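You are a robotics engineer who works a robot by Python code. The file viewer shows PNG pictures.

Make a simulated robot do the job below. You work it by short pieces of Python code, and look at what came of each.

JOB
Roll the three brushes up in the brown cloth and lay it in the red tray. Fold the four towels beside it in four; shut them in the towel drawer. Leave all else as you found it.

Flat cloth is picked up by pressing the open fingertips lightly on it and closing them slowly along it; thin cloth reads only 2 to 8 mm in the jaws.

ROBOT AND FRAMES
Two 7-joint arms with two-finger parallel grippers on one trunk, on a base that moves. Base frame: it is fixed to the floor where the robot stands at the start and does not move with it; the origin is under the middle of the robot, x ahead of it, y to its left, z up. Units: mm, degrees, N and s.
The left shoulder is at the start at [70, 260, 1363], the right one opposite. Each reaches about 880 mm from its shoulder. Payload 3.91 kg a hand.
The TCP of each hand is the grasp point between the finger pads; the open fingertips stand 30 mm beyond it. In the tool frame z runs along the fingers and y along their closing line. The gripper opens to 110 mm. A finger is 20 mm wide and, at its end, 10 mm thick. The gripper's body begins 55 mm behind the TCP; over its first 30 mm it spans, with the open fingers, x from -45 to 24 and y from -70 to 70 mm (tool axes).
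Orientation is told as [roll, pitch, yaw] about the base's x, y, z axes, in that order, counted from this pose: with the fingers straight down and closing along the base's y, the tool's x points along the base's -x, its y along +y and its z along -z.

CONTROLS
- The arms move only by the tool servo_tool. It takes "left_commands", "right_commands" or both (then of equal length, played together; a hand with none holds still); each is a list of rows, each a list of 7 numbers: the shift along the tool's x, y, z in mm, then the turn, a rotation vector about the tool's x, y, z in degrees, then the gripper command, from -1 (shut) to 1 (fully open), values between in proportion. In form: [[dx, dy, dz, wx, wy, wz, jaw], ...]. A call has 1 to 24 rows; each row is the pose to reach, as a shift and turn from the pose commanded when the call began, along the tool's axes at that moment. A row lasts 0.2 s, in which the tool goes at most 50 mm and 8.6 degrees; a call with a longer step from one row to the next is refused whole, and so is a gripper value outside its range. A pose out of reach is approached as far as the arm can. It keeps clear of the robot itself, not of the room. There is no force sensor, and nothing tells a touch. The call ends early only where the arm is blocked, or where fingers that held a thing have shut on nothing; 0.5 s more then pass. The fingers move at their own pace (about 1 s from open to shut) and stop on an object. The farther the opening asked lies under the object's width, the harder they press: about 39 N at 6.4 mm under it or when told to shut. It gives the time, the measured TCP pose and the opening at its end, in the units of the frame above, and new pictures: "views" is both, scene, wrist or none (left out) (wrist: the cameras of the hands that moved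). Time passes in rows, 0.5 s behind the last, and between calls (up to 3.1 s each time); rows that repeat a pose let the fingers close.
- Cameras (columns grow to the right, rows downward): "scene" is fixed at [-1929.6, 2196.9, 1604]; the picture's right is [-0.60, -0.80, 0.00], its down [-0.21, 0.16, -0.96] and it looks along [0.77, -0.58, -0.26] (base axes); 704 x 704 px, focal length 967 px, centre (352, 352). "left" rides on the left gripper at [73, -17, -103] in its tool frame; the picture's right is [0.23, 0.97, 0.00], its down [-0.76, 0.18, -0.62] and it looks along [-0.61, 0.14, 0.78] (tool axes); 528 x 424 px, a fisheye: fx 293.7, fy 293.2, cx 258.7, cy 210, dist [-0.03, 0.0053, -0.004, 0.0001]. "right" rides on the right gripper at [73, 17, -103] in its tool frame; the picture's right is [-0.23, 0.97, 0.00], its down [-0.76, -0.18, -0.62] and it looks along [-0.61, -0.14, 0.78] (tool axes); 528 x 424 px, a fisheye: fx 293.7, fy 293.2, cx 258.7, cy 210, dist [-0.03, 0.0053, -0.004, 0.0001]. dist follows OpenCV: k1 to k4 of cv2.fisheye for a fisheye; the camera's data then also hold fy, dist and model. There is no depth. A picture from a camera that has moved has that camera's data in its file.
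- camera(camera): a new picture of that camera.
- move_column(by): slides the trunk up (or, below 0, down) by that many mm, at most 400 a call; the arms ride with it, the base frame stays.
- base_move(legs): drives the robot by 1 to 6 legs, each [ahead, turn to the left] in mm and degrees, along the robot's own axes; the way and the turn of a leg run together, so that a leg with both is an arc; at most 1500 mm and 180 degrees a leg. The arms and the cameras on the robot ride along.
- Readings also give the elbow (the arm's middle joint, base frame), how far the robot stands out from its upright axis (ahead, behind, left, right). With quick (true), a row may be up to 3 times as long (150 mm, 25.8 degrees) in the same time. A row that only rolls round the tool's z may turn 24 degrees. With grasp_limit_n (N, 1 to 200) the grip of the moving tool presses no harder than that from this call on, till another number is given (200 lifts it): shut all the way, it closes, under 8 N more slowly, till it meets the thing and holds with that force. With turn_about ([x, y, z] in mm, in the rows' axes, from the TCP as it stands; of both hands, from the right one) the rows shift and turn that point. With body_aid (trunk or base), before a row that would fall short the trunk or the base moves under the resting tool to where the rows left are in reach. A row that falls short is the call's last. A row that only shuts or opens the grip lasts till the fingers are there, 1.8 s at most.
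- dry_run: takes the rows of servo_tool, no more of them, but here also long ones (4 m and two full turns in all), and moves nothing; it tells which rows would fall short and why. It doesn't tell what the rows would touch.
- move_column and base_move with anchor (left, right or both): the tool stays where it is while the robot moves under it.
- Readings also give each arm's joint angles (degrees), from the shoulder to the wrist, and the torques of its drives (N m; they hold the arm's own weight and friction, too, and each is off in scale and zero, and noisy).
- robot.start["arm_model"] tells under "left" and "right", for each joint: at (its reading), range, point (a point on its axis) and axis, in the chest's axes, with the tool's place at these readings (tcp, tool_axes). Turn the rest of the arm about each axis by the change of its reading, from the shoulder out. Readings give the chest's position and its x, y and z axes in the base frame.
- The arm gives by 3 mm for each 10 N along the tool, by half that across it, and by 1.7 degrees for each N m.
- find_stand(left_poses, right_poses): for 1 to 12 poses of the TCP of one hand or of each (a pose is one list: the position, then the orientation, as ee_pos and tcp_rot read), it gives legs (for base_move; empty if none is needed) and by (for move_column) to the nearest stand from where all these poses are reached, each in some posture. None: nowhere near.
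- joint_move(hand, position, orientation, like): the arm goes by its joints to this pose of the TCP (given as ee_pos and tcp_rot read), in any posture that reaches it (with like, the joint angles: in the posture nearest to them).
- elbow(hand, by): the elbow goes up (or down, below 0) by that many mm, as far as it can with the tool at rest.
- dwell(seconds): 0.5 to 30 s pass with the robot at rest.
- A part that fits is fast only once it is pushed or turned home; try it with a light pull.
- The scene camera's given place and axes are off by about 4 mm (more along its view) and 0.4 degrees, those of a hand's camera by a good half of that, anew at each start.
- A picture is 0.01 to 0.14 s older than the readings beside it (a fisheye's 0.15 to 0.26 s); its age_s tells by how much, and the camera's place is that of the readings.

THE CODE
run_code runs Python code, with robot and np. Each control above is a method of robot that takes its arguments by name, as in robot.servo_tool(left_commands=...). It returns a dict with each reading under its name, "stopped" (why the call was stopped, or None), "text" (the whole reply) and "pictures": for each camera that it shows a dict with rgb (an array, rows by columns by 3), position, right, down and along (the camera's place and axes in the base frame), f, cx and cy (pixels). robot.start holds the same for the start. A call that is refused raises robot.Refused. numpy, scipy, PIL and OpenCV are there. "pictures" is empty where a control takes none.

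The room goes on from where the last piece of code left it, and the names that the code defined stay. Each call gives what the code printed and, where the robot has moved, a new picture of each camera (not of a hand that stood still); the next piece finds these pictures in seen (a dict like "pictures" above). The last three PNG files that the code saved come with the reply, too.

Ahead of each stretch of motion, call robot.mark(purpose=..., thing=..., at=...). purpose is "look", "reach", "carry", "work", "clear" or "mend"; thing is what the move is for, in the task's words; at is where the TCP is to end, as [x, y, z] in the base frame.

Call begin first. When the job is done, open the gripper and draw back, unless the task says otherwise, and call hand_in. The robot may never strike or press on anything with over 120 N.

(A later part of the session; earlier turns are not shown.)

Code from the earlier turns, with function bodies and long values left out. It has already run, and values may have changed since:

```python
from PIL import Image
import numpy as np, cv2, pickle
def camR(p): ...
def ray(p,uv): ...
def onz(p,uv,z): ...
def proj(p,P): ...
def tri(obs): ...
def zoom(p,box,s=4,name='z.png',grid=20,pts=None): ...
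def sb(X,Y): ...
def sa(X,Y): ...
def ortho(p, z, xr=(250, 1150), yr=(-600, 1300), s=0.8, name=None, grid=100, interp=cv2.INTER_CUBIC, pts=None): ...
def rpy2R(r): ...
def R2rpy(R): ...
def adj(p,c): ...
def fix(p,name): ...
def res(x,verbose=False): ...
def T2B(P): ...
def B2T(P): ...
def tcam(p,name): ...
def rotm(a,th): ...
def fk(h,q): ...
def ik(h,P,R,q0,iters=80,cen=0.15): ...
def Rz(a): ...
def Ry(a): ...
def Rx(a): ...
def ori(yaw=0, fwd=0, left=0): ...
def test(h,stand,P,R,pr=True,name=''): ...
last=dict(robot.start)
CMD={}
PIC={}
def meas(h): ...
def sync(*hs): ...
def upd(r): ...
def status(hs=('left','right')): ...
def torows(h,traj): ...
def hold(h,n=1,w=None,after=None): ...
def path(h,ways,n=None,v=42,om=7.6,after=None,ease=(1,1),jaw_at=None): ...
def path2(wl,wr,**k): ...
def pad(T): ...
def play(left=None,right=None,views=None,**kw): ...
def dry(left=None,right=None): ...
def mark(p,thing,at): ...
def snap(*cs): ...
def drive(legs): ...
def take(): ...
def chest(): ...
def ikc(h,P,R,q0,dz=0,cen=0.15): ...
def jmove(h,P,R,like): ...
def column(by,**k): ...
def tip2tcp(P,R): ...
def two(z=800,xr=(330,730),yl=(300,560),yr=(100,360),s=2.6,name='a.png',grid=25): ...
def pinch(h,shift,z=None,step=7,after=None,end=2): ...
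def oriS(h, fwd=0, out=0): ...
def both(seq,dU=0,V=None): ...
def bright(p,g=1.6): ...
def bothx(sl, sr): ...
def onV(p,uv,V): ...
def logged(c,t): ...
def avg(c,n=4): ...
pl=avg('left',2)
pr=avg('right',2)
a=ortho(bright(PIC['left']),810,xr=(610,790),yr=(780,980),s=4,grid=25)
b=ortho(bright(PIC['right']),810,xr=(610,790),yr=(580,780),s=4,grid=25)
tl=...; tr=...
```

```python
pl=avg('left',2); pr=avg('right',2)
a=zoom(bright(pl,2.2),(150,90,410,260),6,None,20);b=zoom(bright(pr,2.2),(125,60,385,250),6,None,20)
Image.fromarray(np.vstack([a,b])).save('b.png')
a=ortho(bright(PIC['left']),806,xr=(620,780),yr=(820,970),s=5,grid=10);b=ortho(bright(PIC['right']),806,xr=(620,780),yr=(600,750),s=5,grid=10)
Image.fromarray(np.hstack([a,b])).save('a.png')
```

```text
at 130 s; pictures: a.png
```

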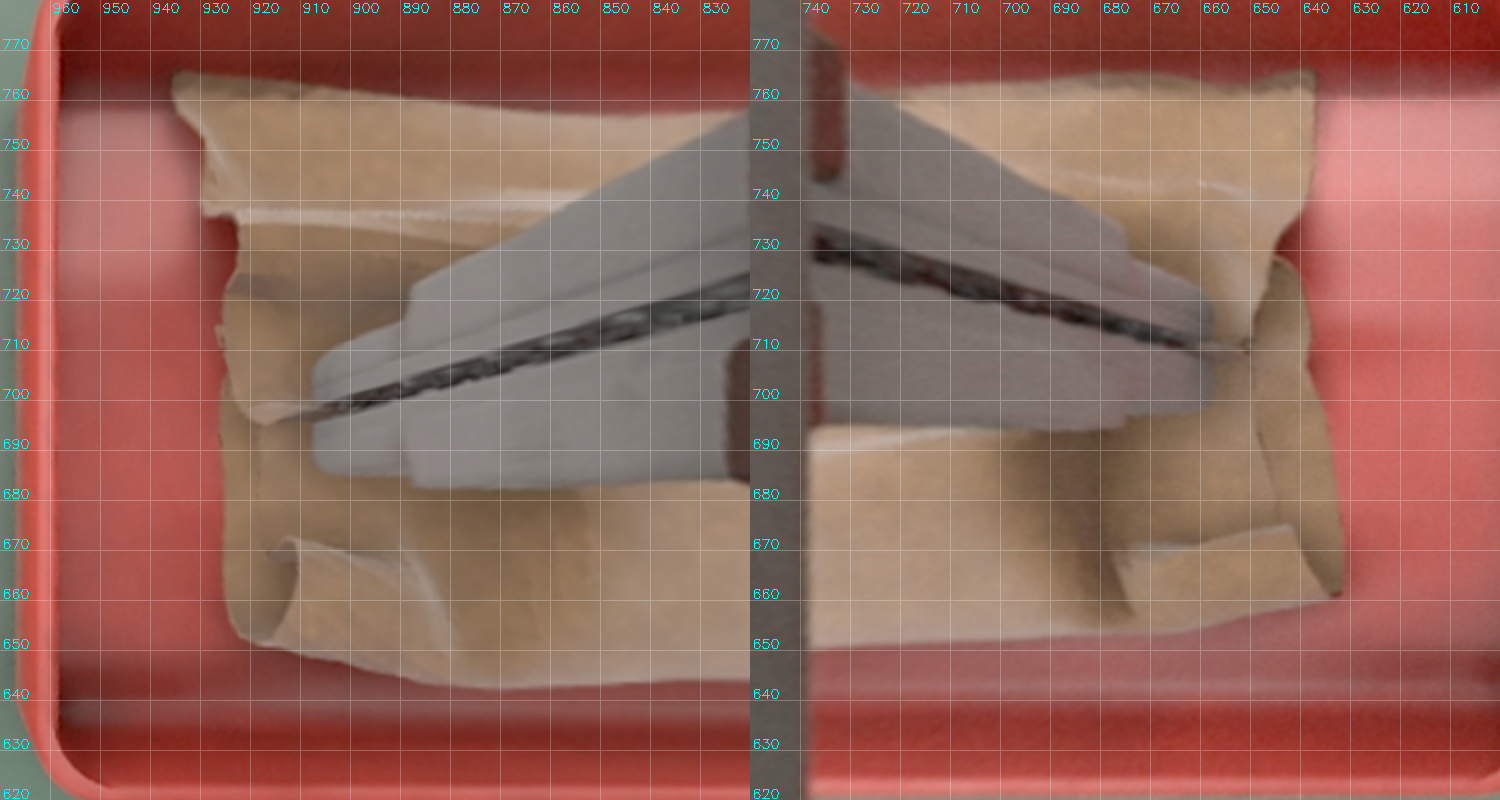

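View /workdir/runs/start0/b.png

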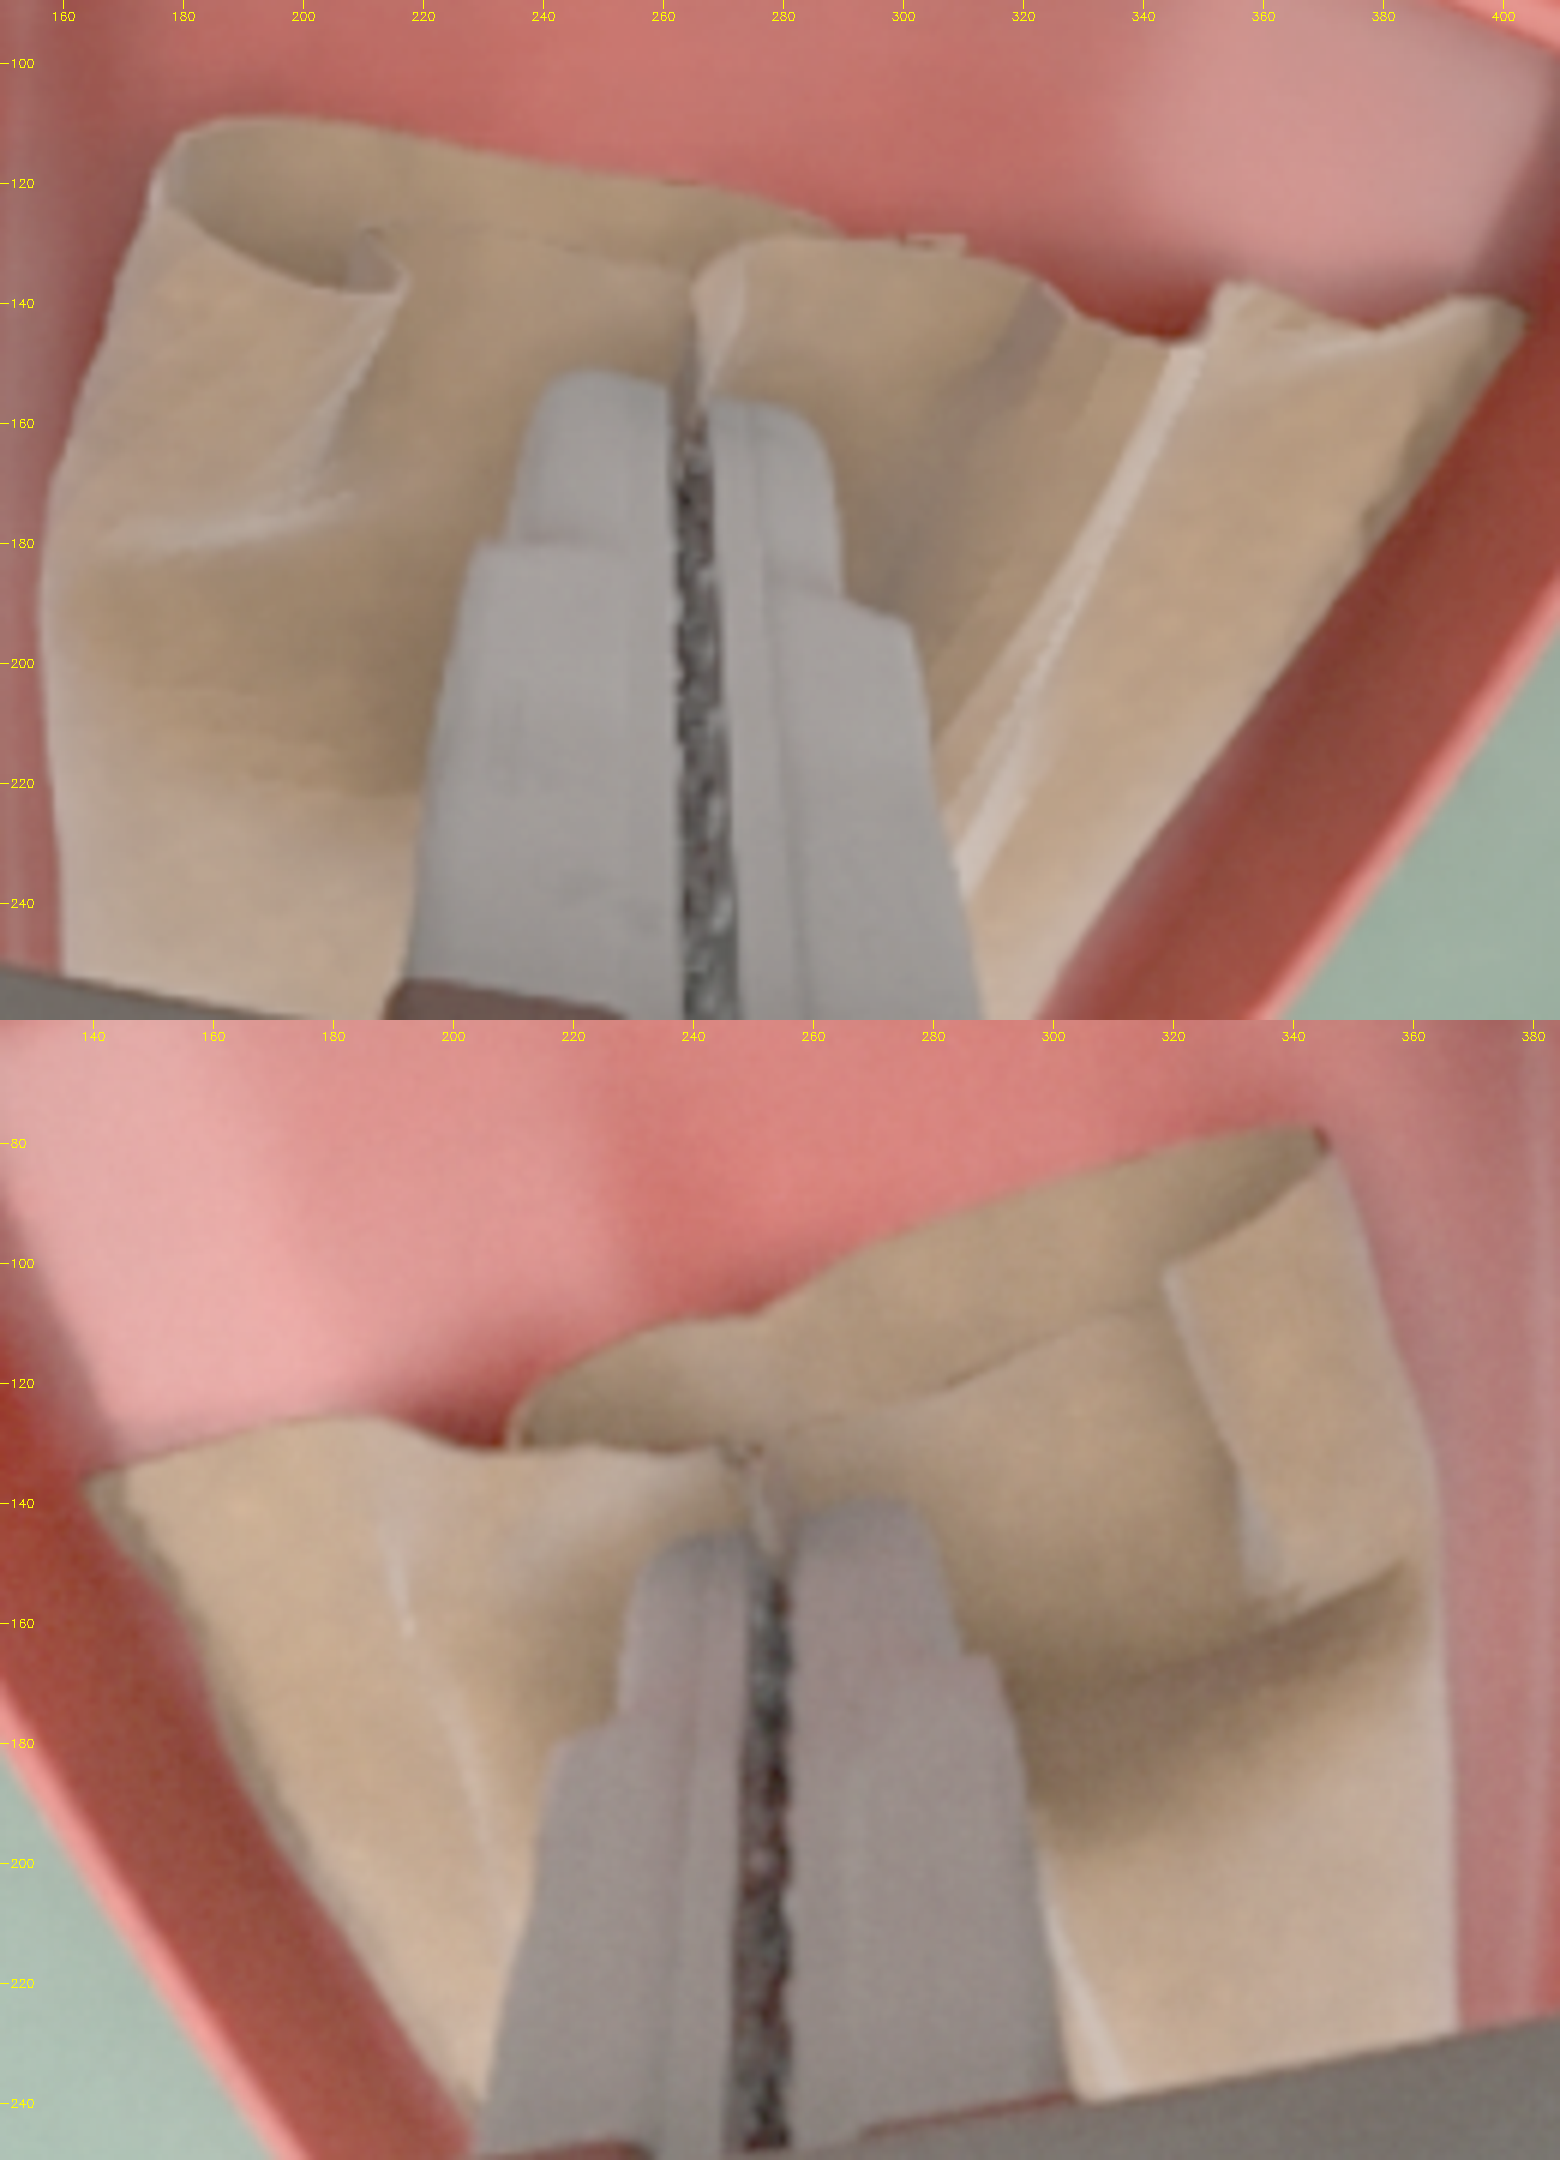

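```python
tl,tr=path2(*bothx([(704,897,806.5,-1,5,16),(709,897,807,-3,5,26),(710,897,809,-5,5,30)],[(714,666,806.5,-1,5,16),(720,666,807,-3,5,27),(723,666,809,-5,5,33)]),v=5,om=3,ease=(0,0))
a,b=path2(*bothx([(710,896,804,-6,4,30)],[(723,667,804,-6,4,33)]),v=4,om=3,after=(tl,tr),ease=(0,0)); tl+=a+a[-1:]; tr+=b+b[-1:]
tl+=pinch('left',[-11,0,0],after=tl,step=5); tr+=pinch('right',[-12,0,0],after=tr,step=5.5)
play(left=tl,right=tr); status()
pl=avg('left',2); pr=avg('right',2)
a=zoom(bright(pl,2.2),(150,90,410,230),5,None,20);b=zoom(bright(pr,2.2),(125,60,385,200),5,None,20)
Image.fromarray(np.vstack([a,b])).save('a.png')
```

```text
t=133.3 stopped=None base U,V,hd=169,670,0.3 chest z=1269.9
  left [703.3 897.9 838.5] d [ 1.2 -0.2  4.7] rpy [ -5.5  -4.1 -89.4] w 3.0 q [  80   26 -109   79  -66    2   54] elb [ 582 1071 1201] tq [16.72, 1.39, 3.65, 0.0, -0.36, 0.32, -0.07]
  right [714.7 665.1 837.3] d [0.5 0.2 3.5] rpy [ 5.8 -4.  89.6] w 1.9 q [  82   -6 -117   58  -62   13   68] elb [ 609  477 1203] tq [19.89, -2.74, 5.13, -1.52, -0.12, 0.27, 0.05]
at 133 s; pictures: scene, right, left, a.png
```

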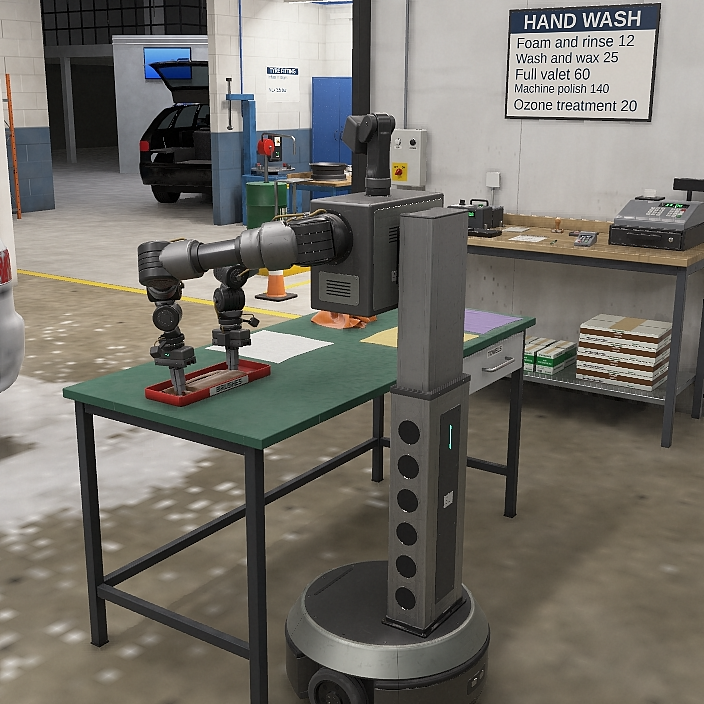

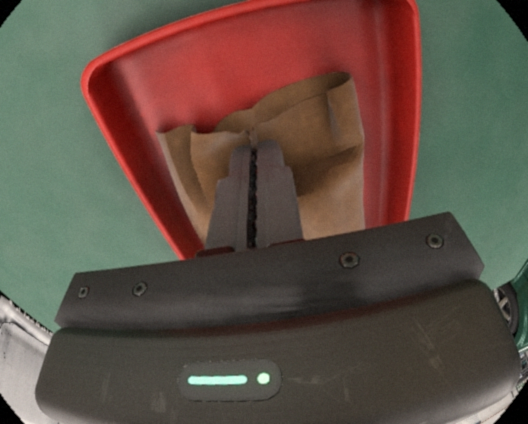

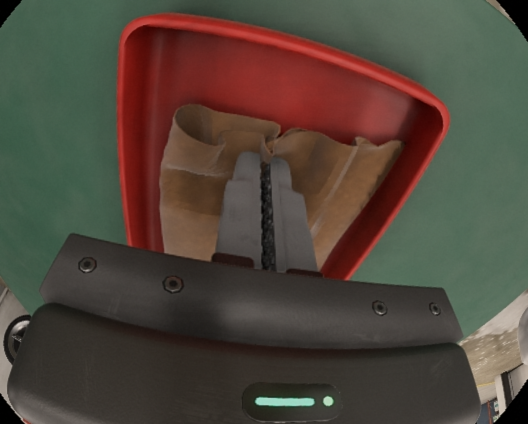

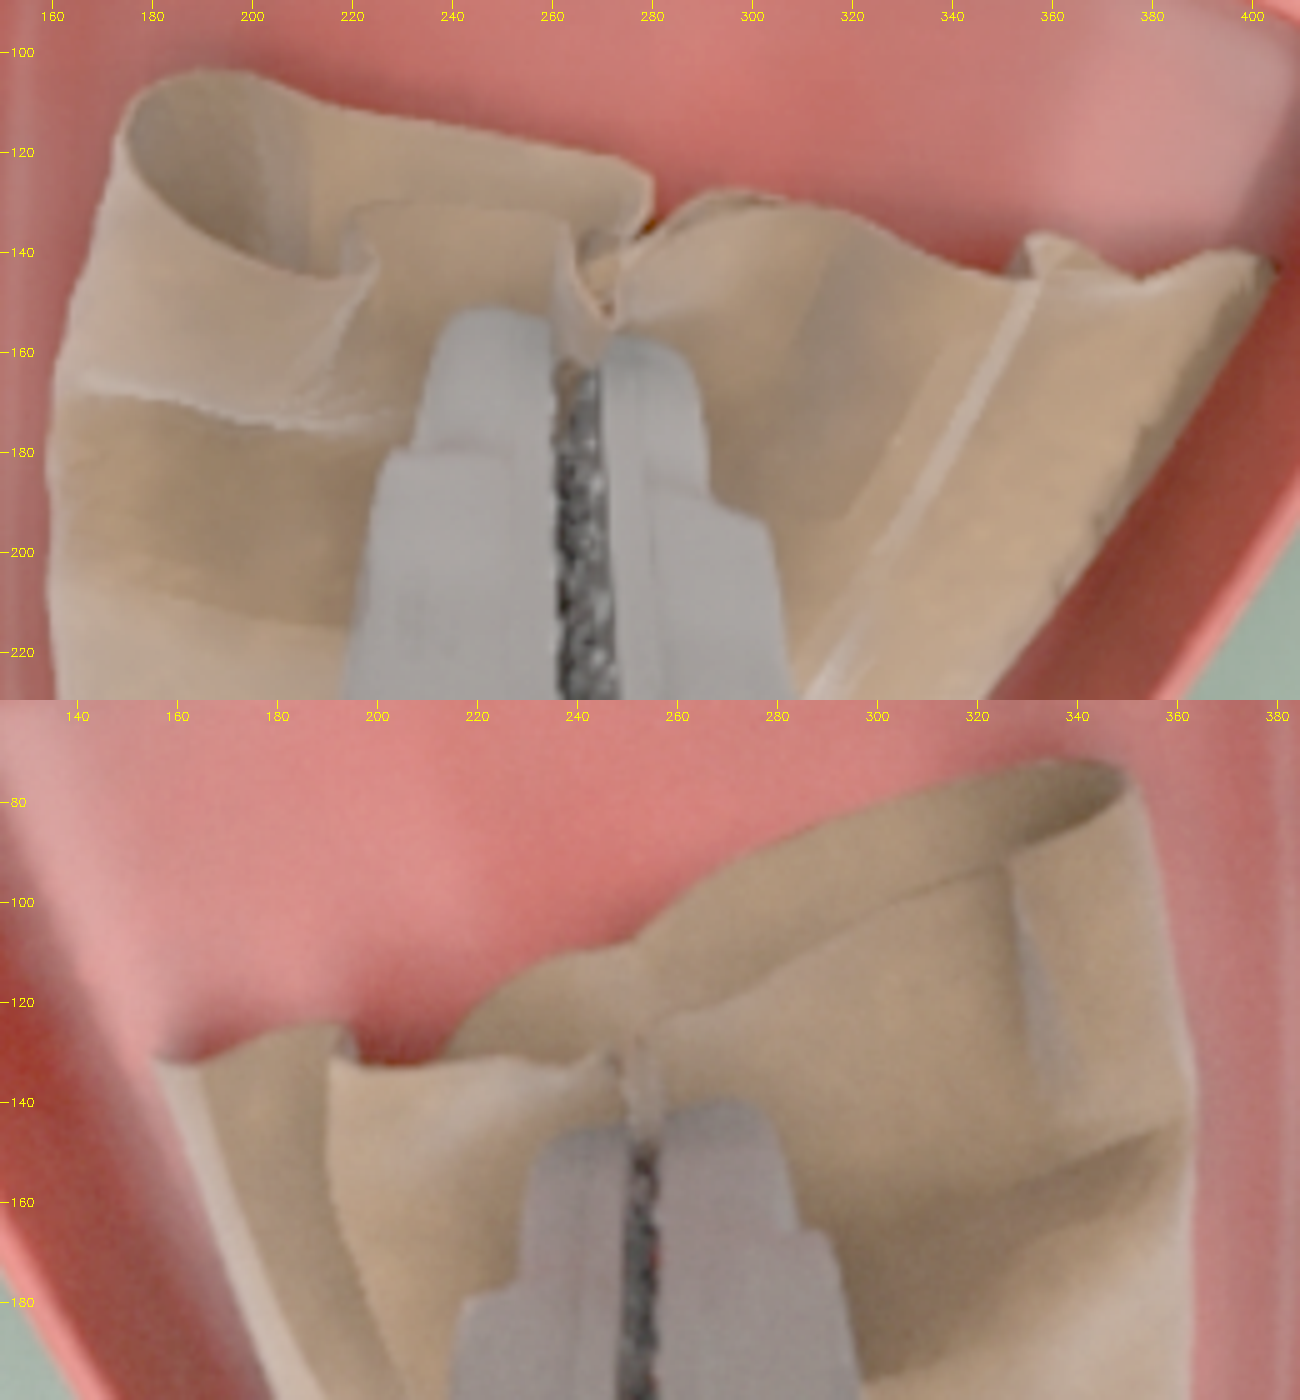

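```python
_,wr=bothx([],[(716,666,822,-2,18),(716,666,838,0,36)])
tr=path('right',wr,v=10,om=6)
tl=path('left',[(CMD['left'][0]+[0,0,6],)],n=2)
r=dry(left=tl,right=tr)
if 'every row' in r['text']:
    play(left=tl,right=tr); status()
    pr=avg('right',3)
    zoom(bright(pr,2.4),(130,50,390,230),6,'a.png',20)
    snap('scene'); zoom(PIC['scene'],(130,330,290,420),9,'b.png',10);
```

```text
every row is in reach
t=135.0 stopped=None base U,V,hd=169,670,0.3 chest z=1269.5
  left [702.3 898.  840.8] d [ 0.2 -0.1  1. ] rpy [ -5.7  -4.  -89.4] w 2.2 q [  81   26 -109   80  -66    3   54] elb [ 582 1073 1203] tq [20.66, 1.42, 5.39, -0.26, -0.28, 0.22, -0.12]
  right [715.9 648.  862.6] d [-0.1 -0.4  0.3] rpy [  0. -36.  90.] w 1.9 q [  76   20 -106   82  -36    7   62] elb [ 595  312 1174] tq [22.58, -0.73, 8.9, 0.0, 1.05, 0.1, 0.03]
at 135 s; pictures: scene, right, a.png, b.png
```

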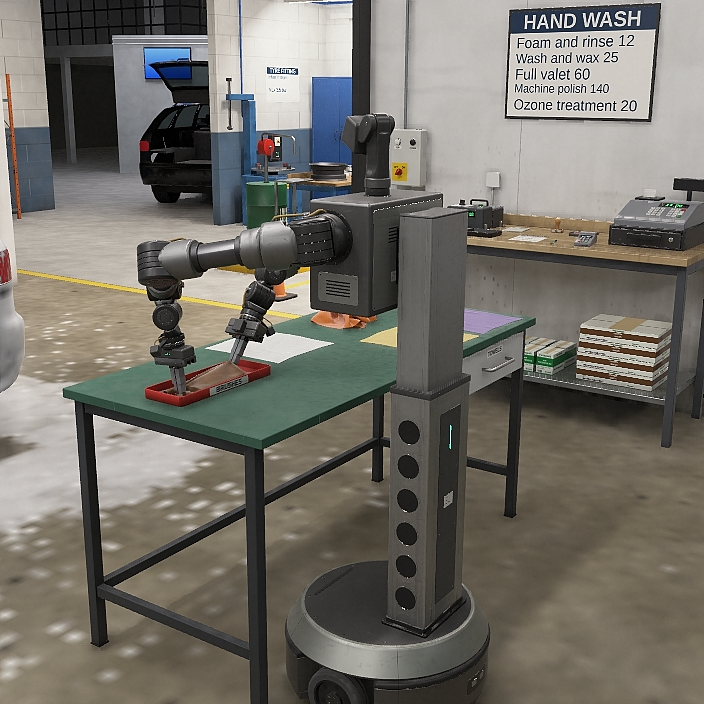

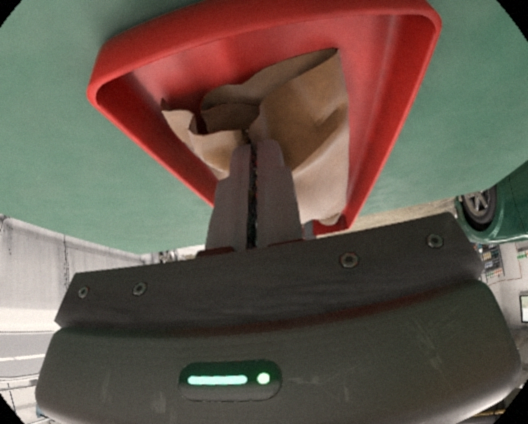

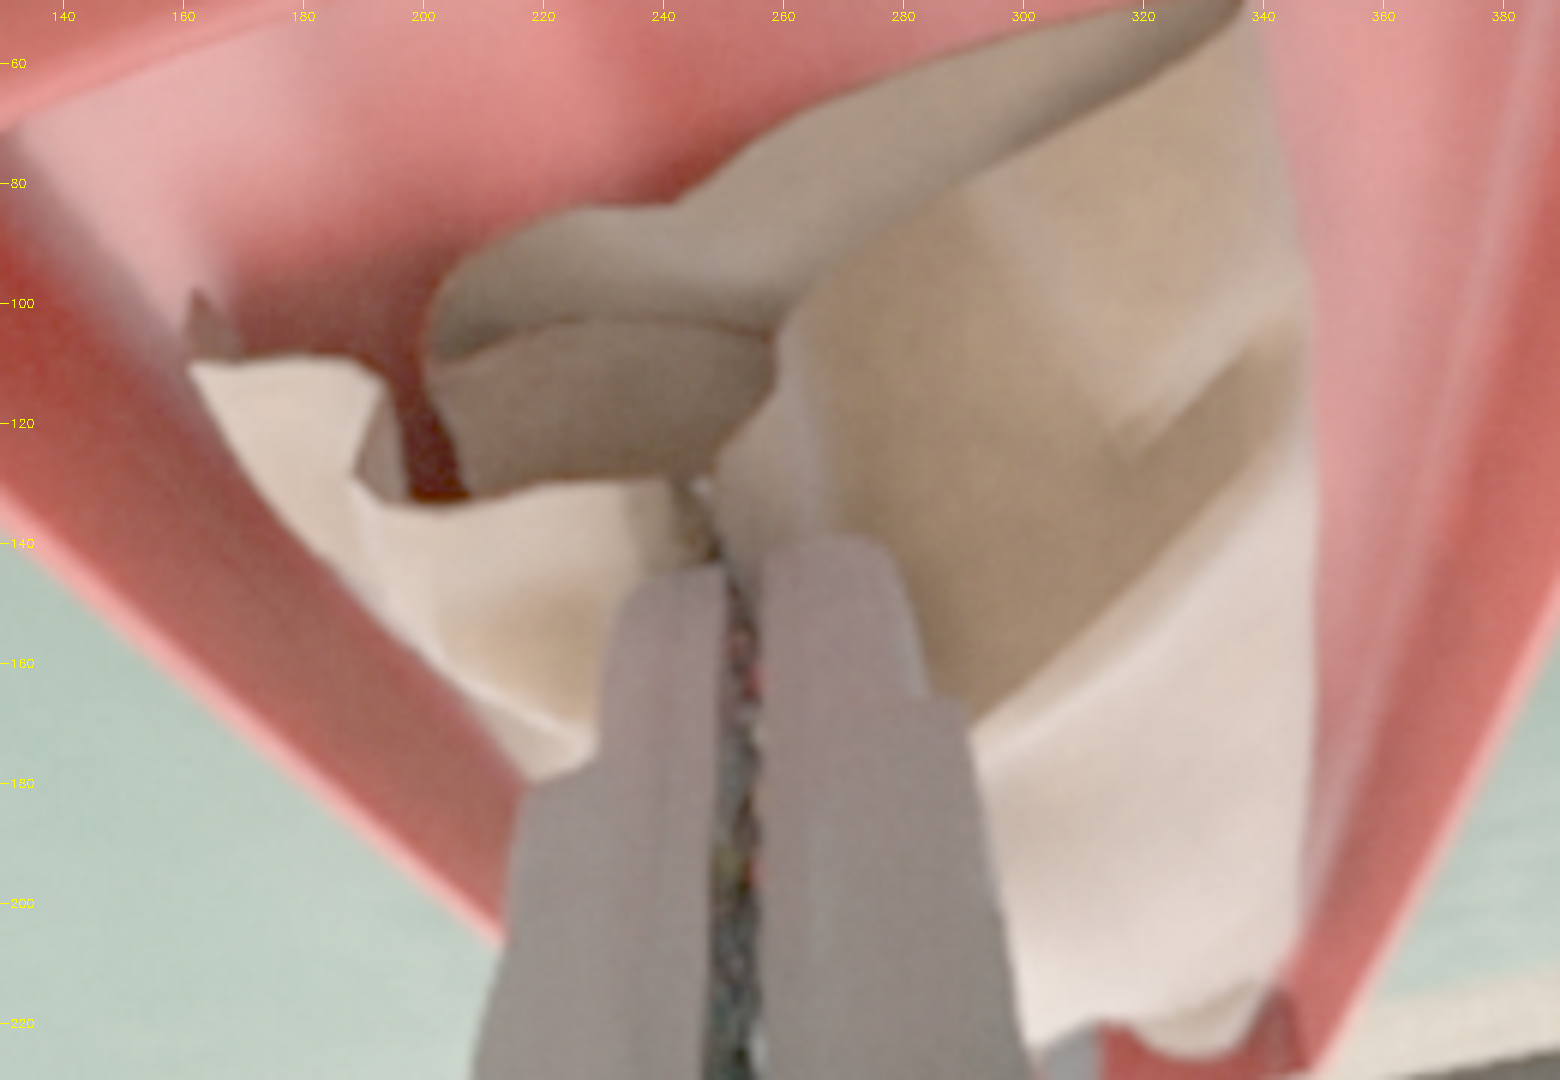

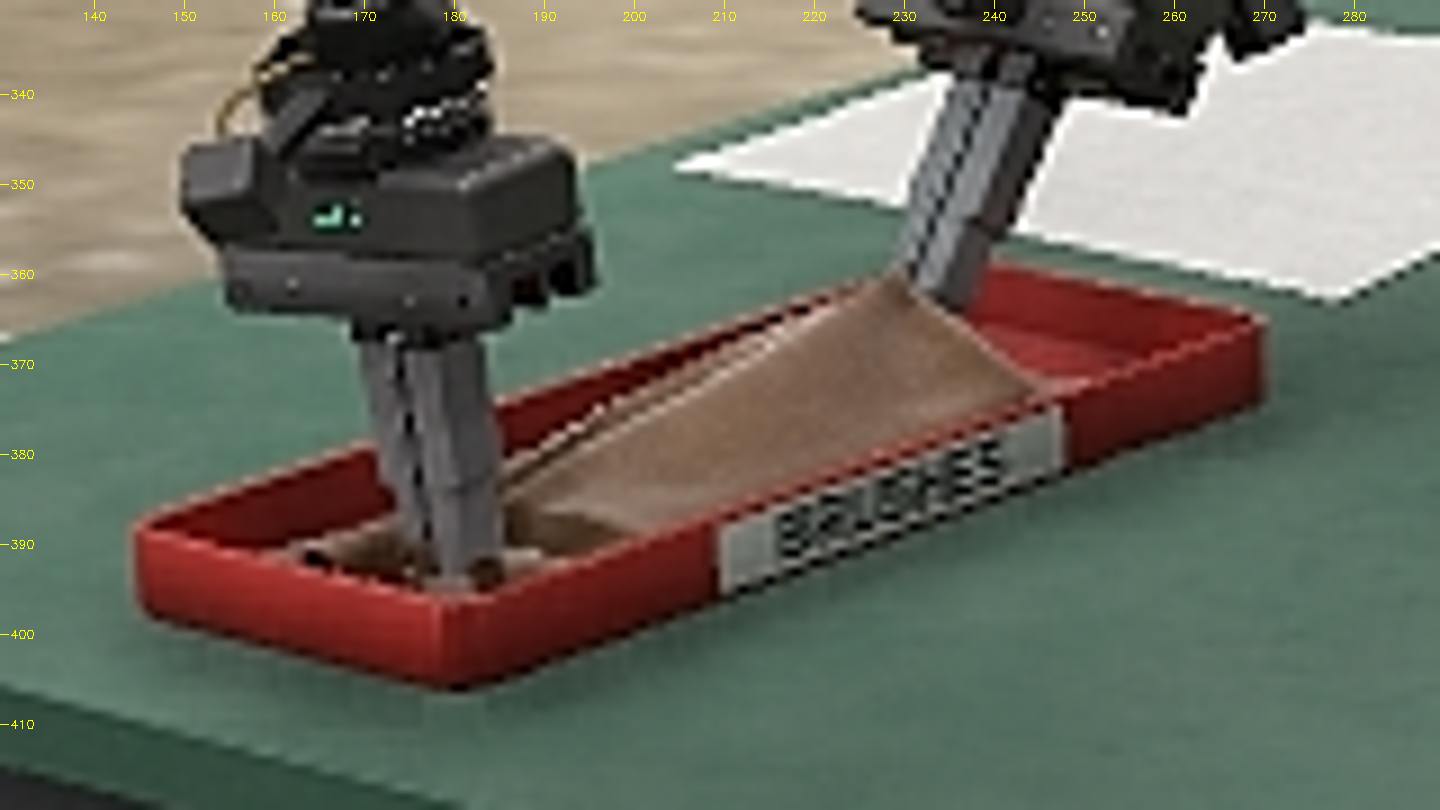

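```python
wl,wr=bothx([(698,897,826,-2,18),(692,897,850,0,36)],[(698,666,850,0,36)])
tl,tr=path2(wl,wr,v=10,om=6)
r=dry(left=tl,right=tr)
if 'every row' in r['text']:
    play(left=tl,right=tr); status()
    pl=avg('left',3); pr=avg('right',3)
    a=zoom(bright(pl,2.4),(150,60,410,230),5,None,20);b=zoom(bright(pr,2.4),(125,40,385,210),5,None,20)
    Image.fromarray(np.vstack([a,b])).save('a.png')
    snap('scene'); zoom(PIC['scene'],(130,330,290,420),9,'b.png',10);
```

```text
every row is in reach
t=136.9 stopped=None base U,V,hd=169,670,0.3 chest z=1269.2
  left [692.6 914.9 874.4] d [0.6 0.3 0.1] rpy [  0.  -36.  -89.9] w 2.2 q [  74   47 -100   89  -45   17   42] elb [ 504 1187 1187] tq [19.55, 3.43, 7.89, 0.31, 0.57, 0.48, -0.01]
  right [698.  648.6 874.6] d [0.  0.3 0.3] rpy [  0. -36.  90.] w 1.9 q [  77   22 -105   88  -37    4   64] elb [ 593  300 1178] tq [21.38, -1.34, 8.09, 0.0, 1.15, 0.28, 0.07]
at 137 s; pictures: scene, right, left, a.png, b.png
```

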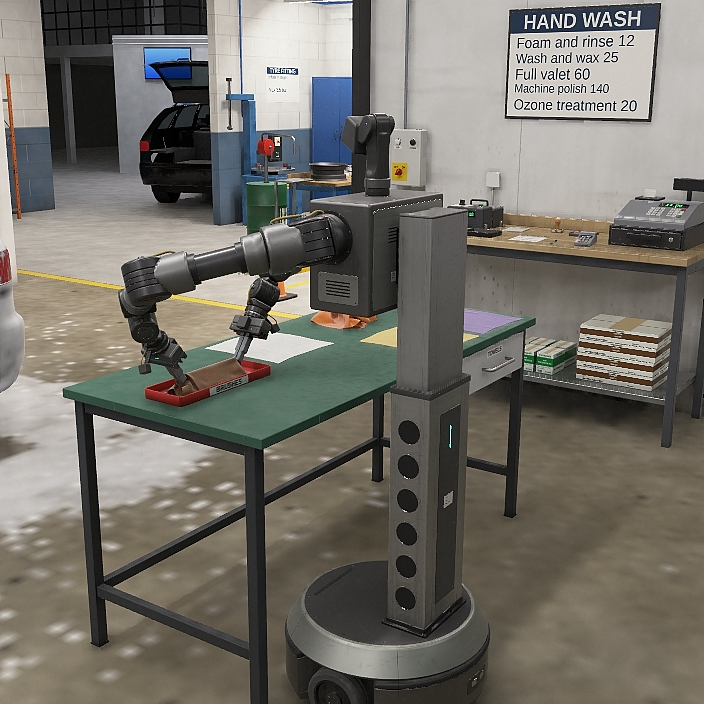

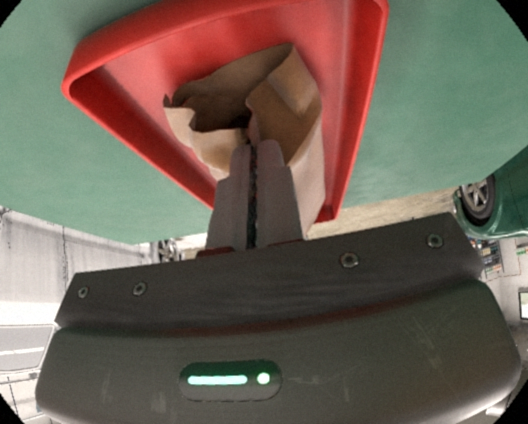

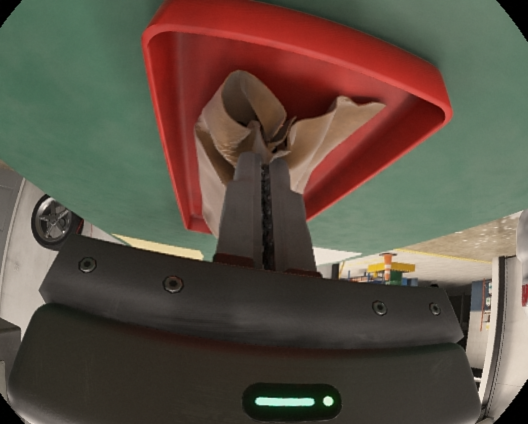

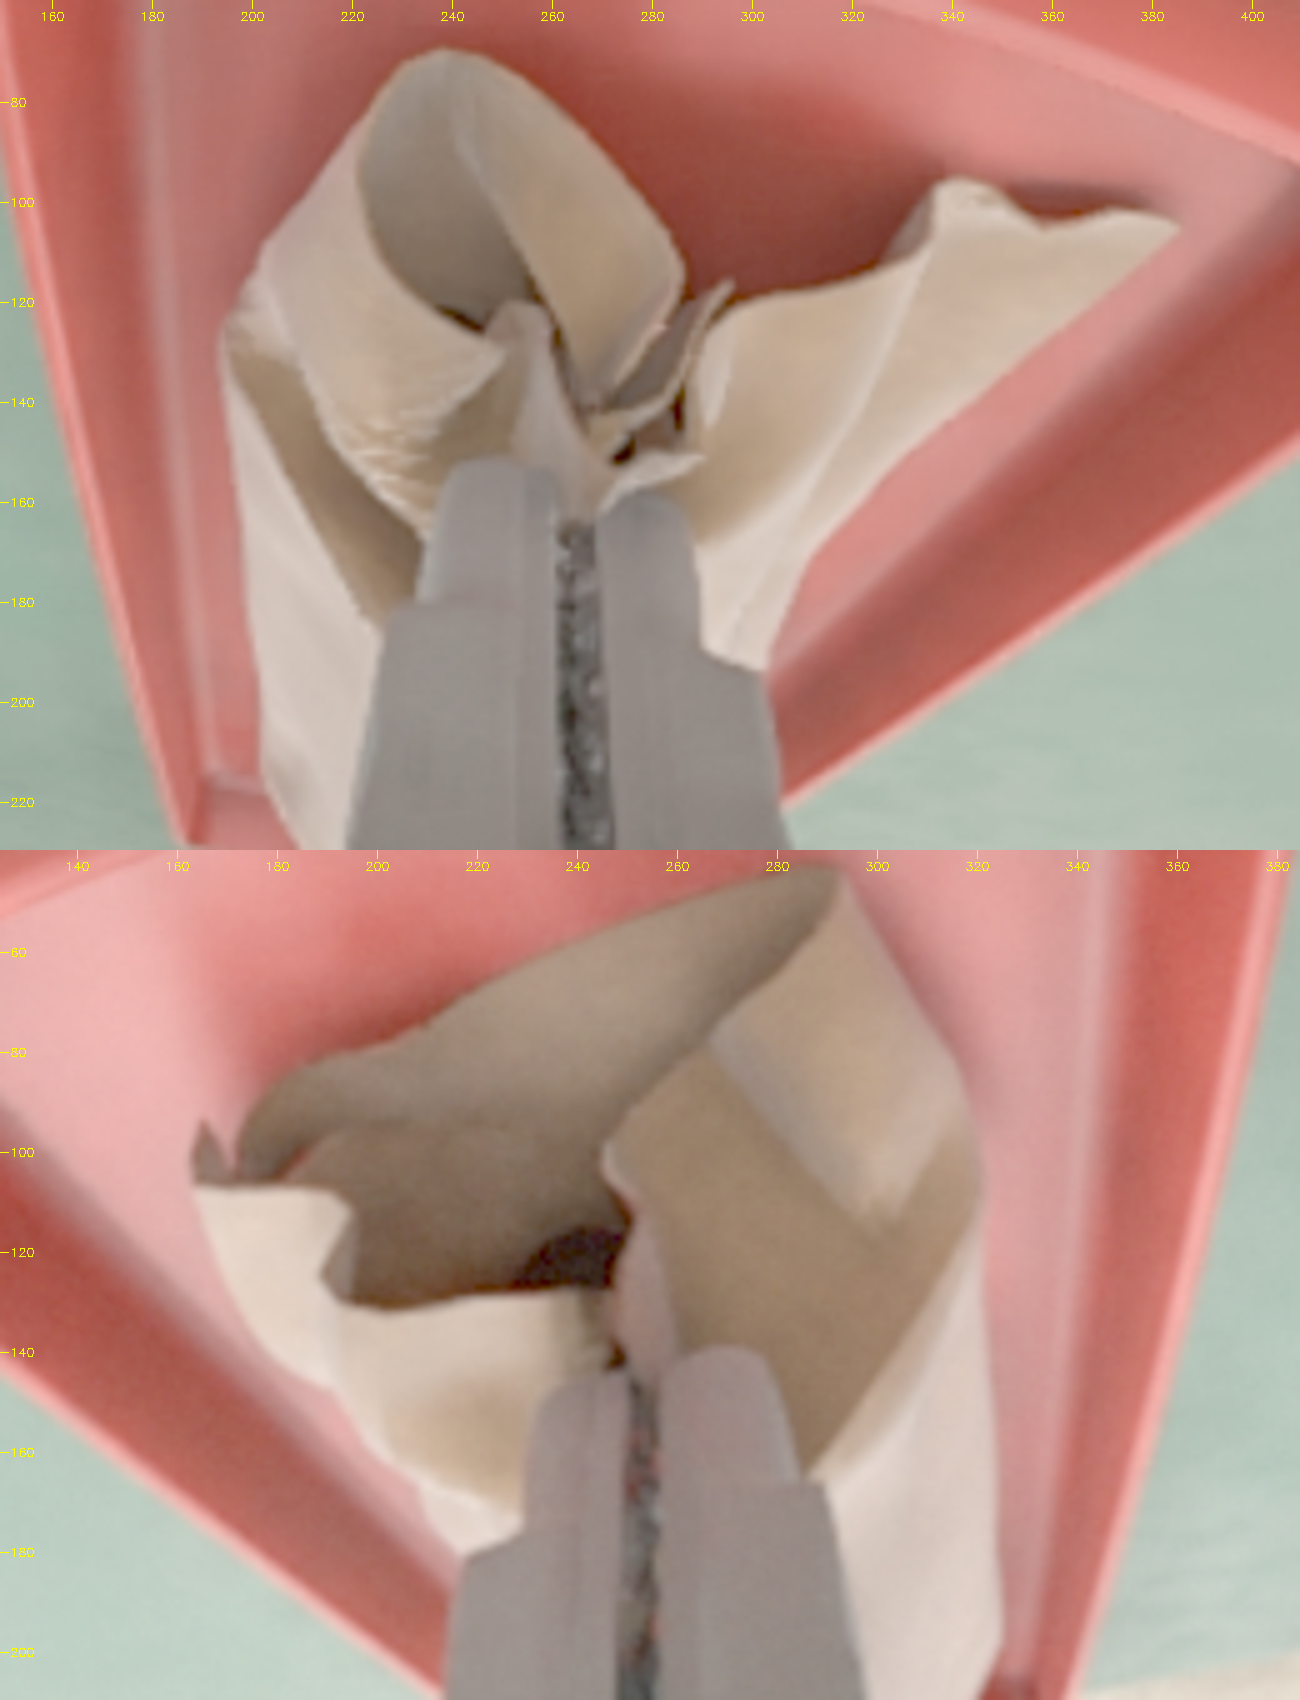

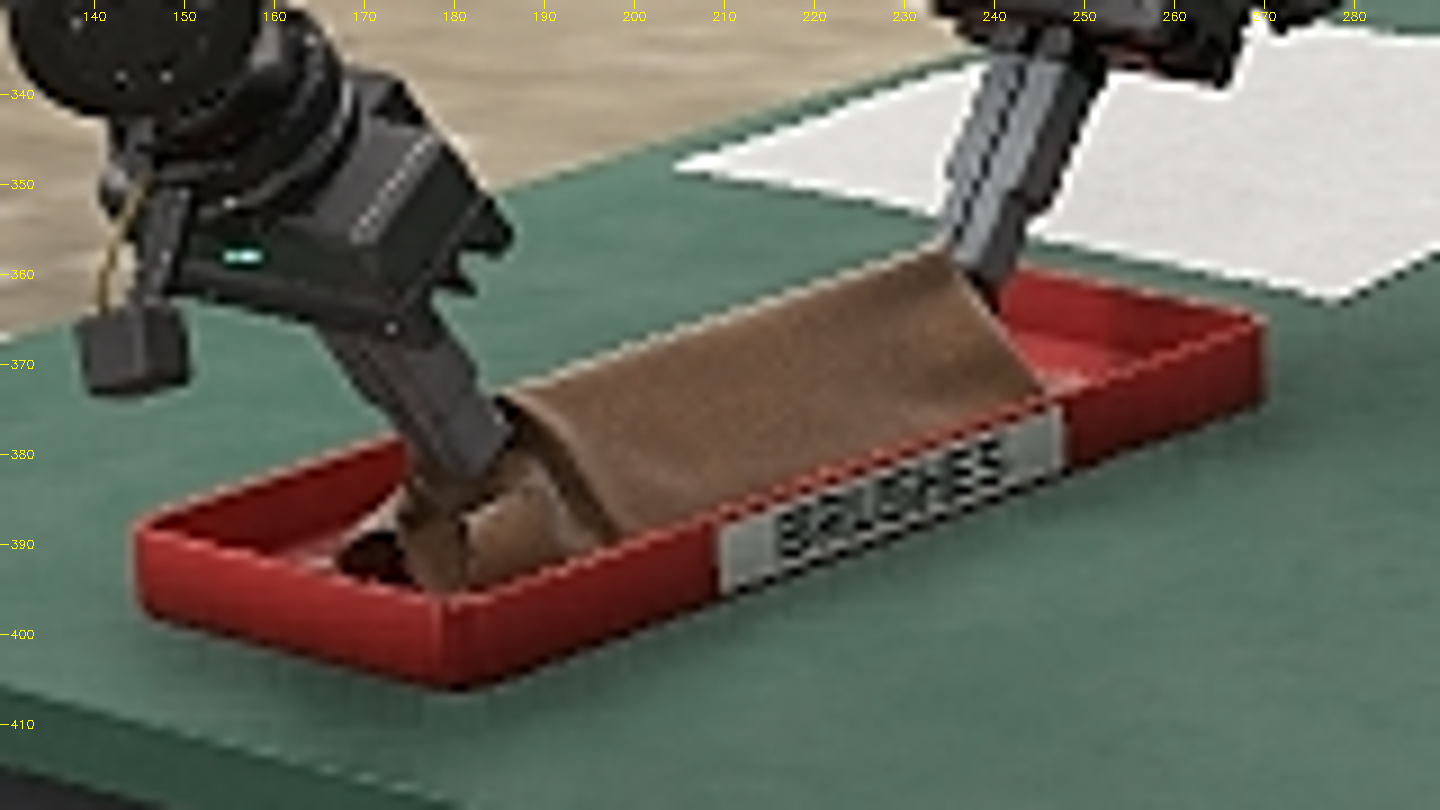

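```python
pts=[(172,100),(180,86),(210,74),(290,44),(240,96),(163,106),(240,120)]
for z in (806,814): print(z,np.round(onz(pr,pts,z)).tolist())
print('rim',onz(pr,[(62,88),(130,150),(385,20),(362,120)],828))
ortho(bright(pr,2),808,xr=(620,780),yr=(590,750),s=6,grid=10,name='a.png');
```

```text
806 [[742.0, 655.0, 806.0], [733.0, 645.0, 806.0], [714.0, 643.0, 806.0], [671.0, 634.0, 806.0], [704.0, 668.0, 806.0], [749.0, 657.0, 806.0], [710.0, 693.0, 806.0]]
814 [[737.0, 646.0, 814.0], [729.0, 637.0, 814.0], [712.0, 635.0, 814.0], [672.0, 627.0, 814.0], [703.0, 658.0, 814.0], [744.0, 648.0, 814.0], [708.0, 681.0, 814.0]]
rim [[768.9 594.8 828. ]
 [772.8 660.2 828. ]
 [634.  606.1 828. ]
 [635.4 684.6 828. ]]
at 137 s; pictures: a.png
```

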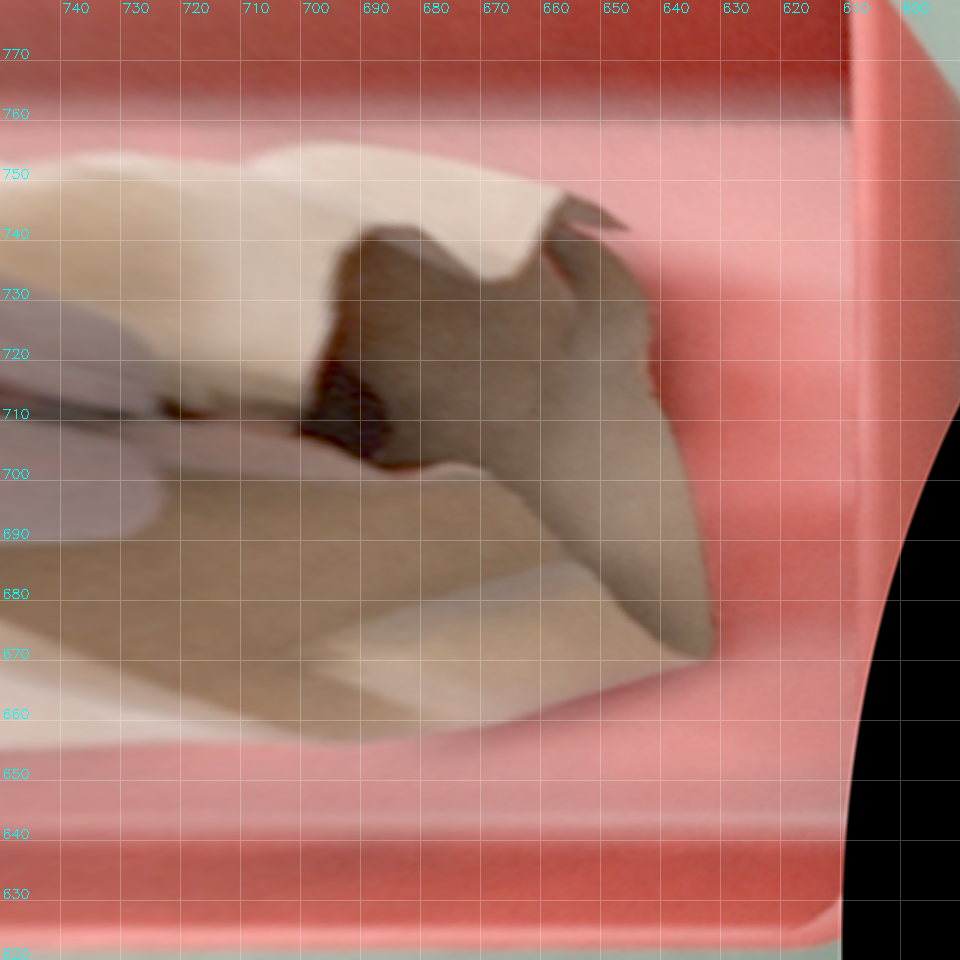

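```python
wl,wr=bothx([(697,897,836,0,18),(700,897,826,0,8)],[(712,666,842,0,18),(722,666,832,0,6)])
tl,tr=path2(wl,wr,v=10,om=7)
f=lambda seq:bothx([],seq)[1]
tr+=hold('right',2,14,tr)
tr+=path('right',f([(750,666,834,0,5,14)]),v=14,after=tr)
tr+=path('right',f([(738,666,838,0,5,24),(733,666,830,0,4,30)]),v=9,after=tr,ease=(1,0))
tr+=path('right',f([(733,666,806,-2,4,30)]),v=10,after=tr,ease=(0,1))
r=dry(left=tl,right=tr)
if 'every row' in r['text']:
    play(left=tl,right=tr); status()
    pr=avg('right',3)
    zoom(bright(pr,2.4),(130,50,390,230),6,'a.png',20)
```

```text
every row is in reach
t=141.6 stopped=None base U,V,hd=169,670,0.3 chest z=1269.0
  left [700.2 901.7 856. ] d [0.2 0.5 0.3] rpy [  0.1  -8.2 -89.9] w 2.2 q [  81   32 -106   89  -62   -3   56] elb [ 565 1110 1207] tq [20.61, 0.49, 7.51, 0.3, 0.11, 0.21, -0.07]
  right [733.9 664.6 836.9] d [-0.2  0.7  1. ] rpy [ 2.1 -3.8 90. ] w 30.0 q [  82   -6 -118   57  -60   11   68] elb [ 609  480 1204] tq [22.87, -2.04, 5.27, -2.09, 0.1, 0.18, -0.08]
at 142 s; pictures: scene, right, left, a.png
```

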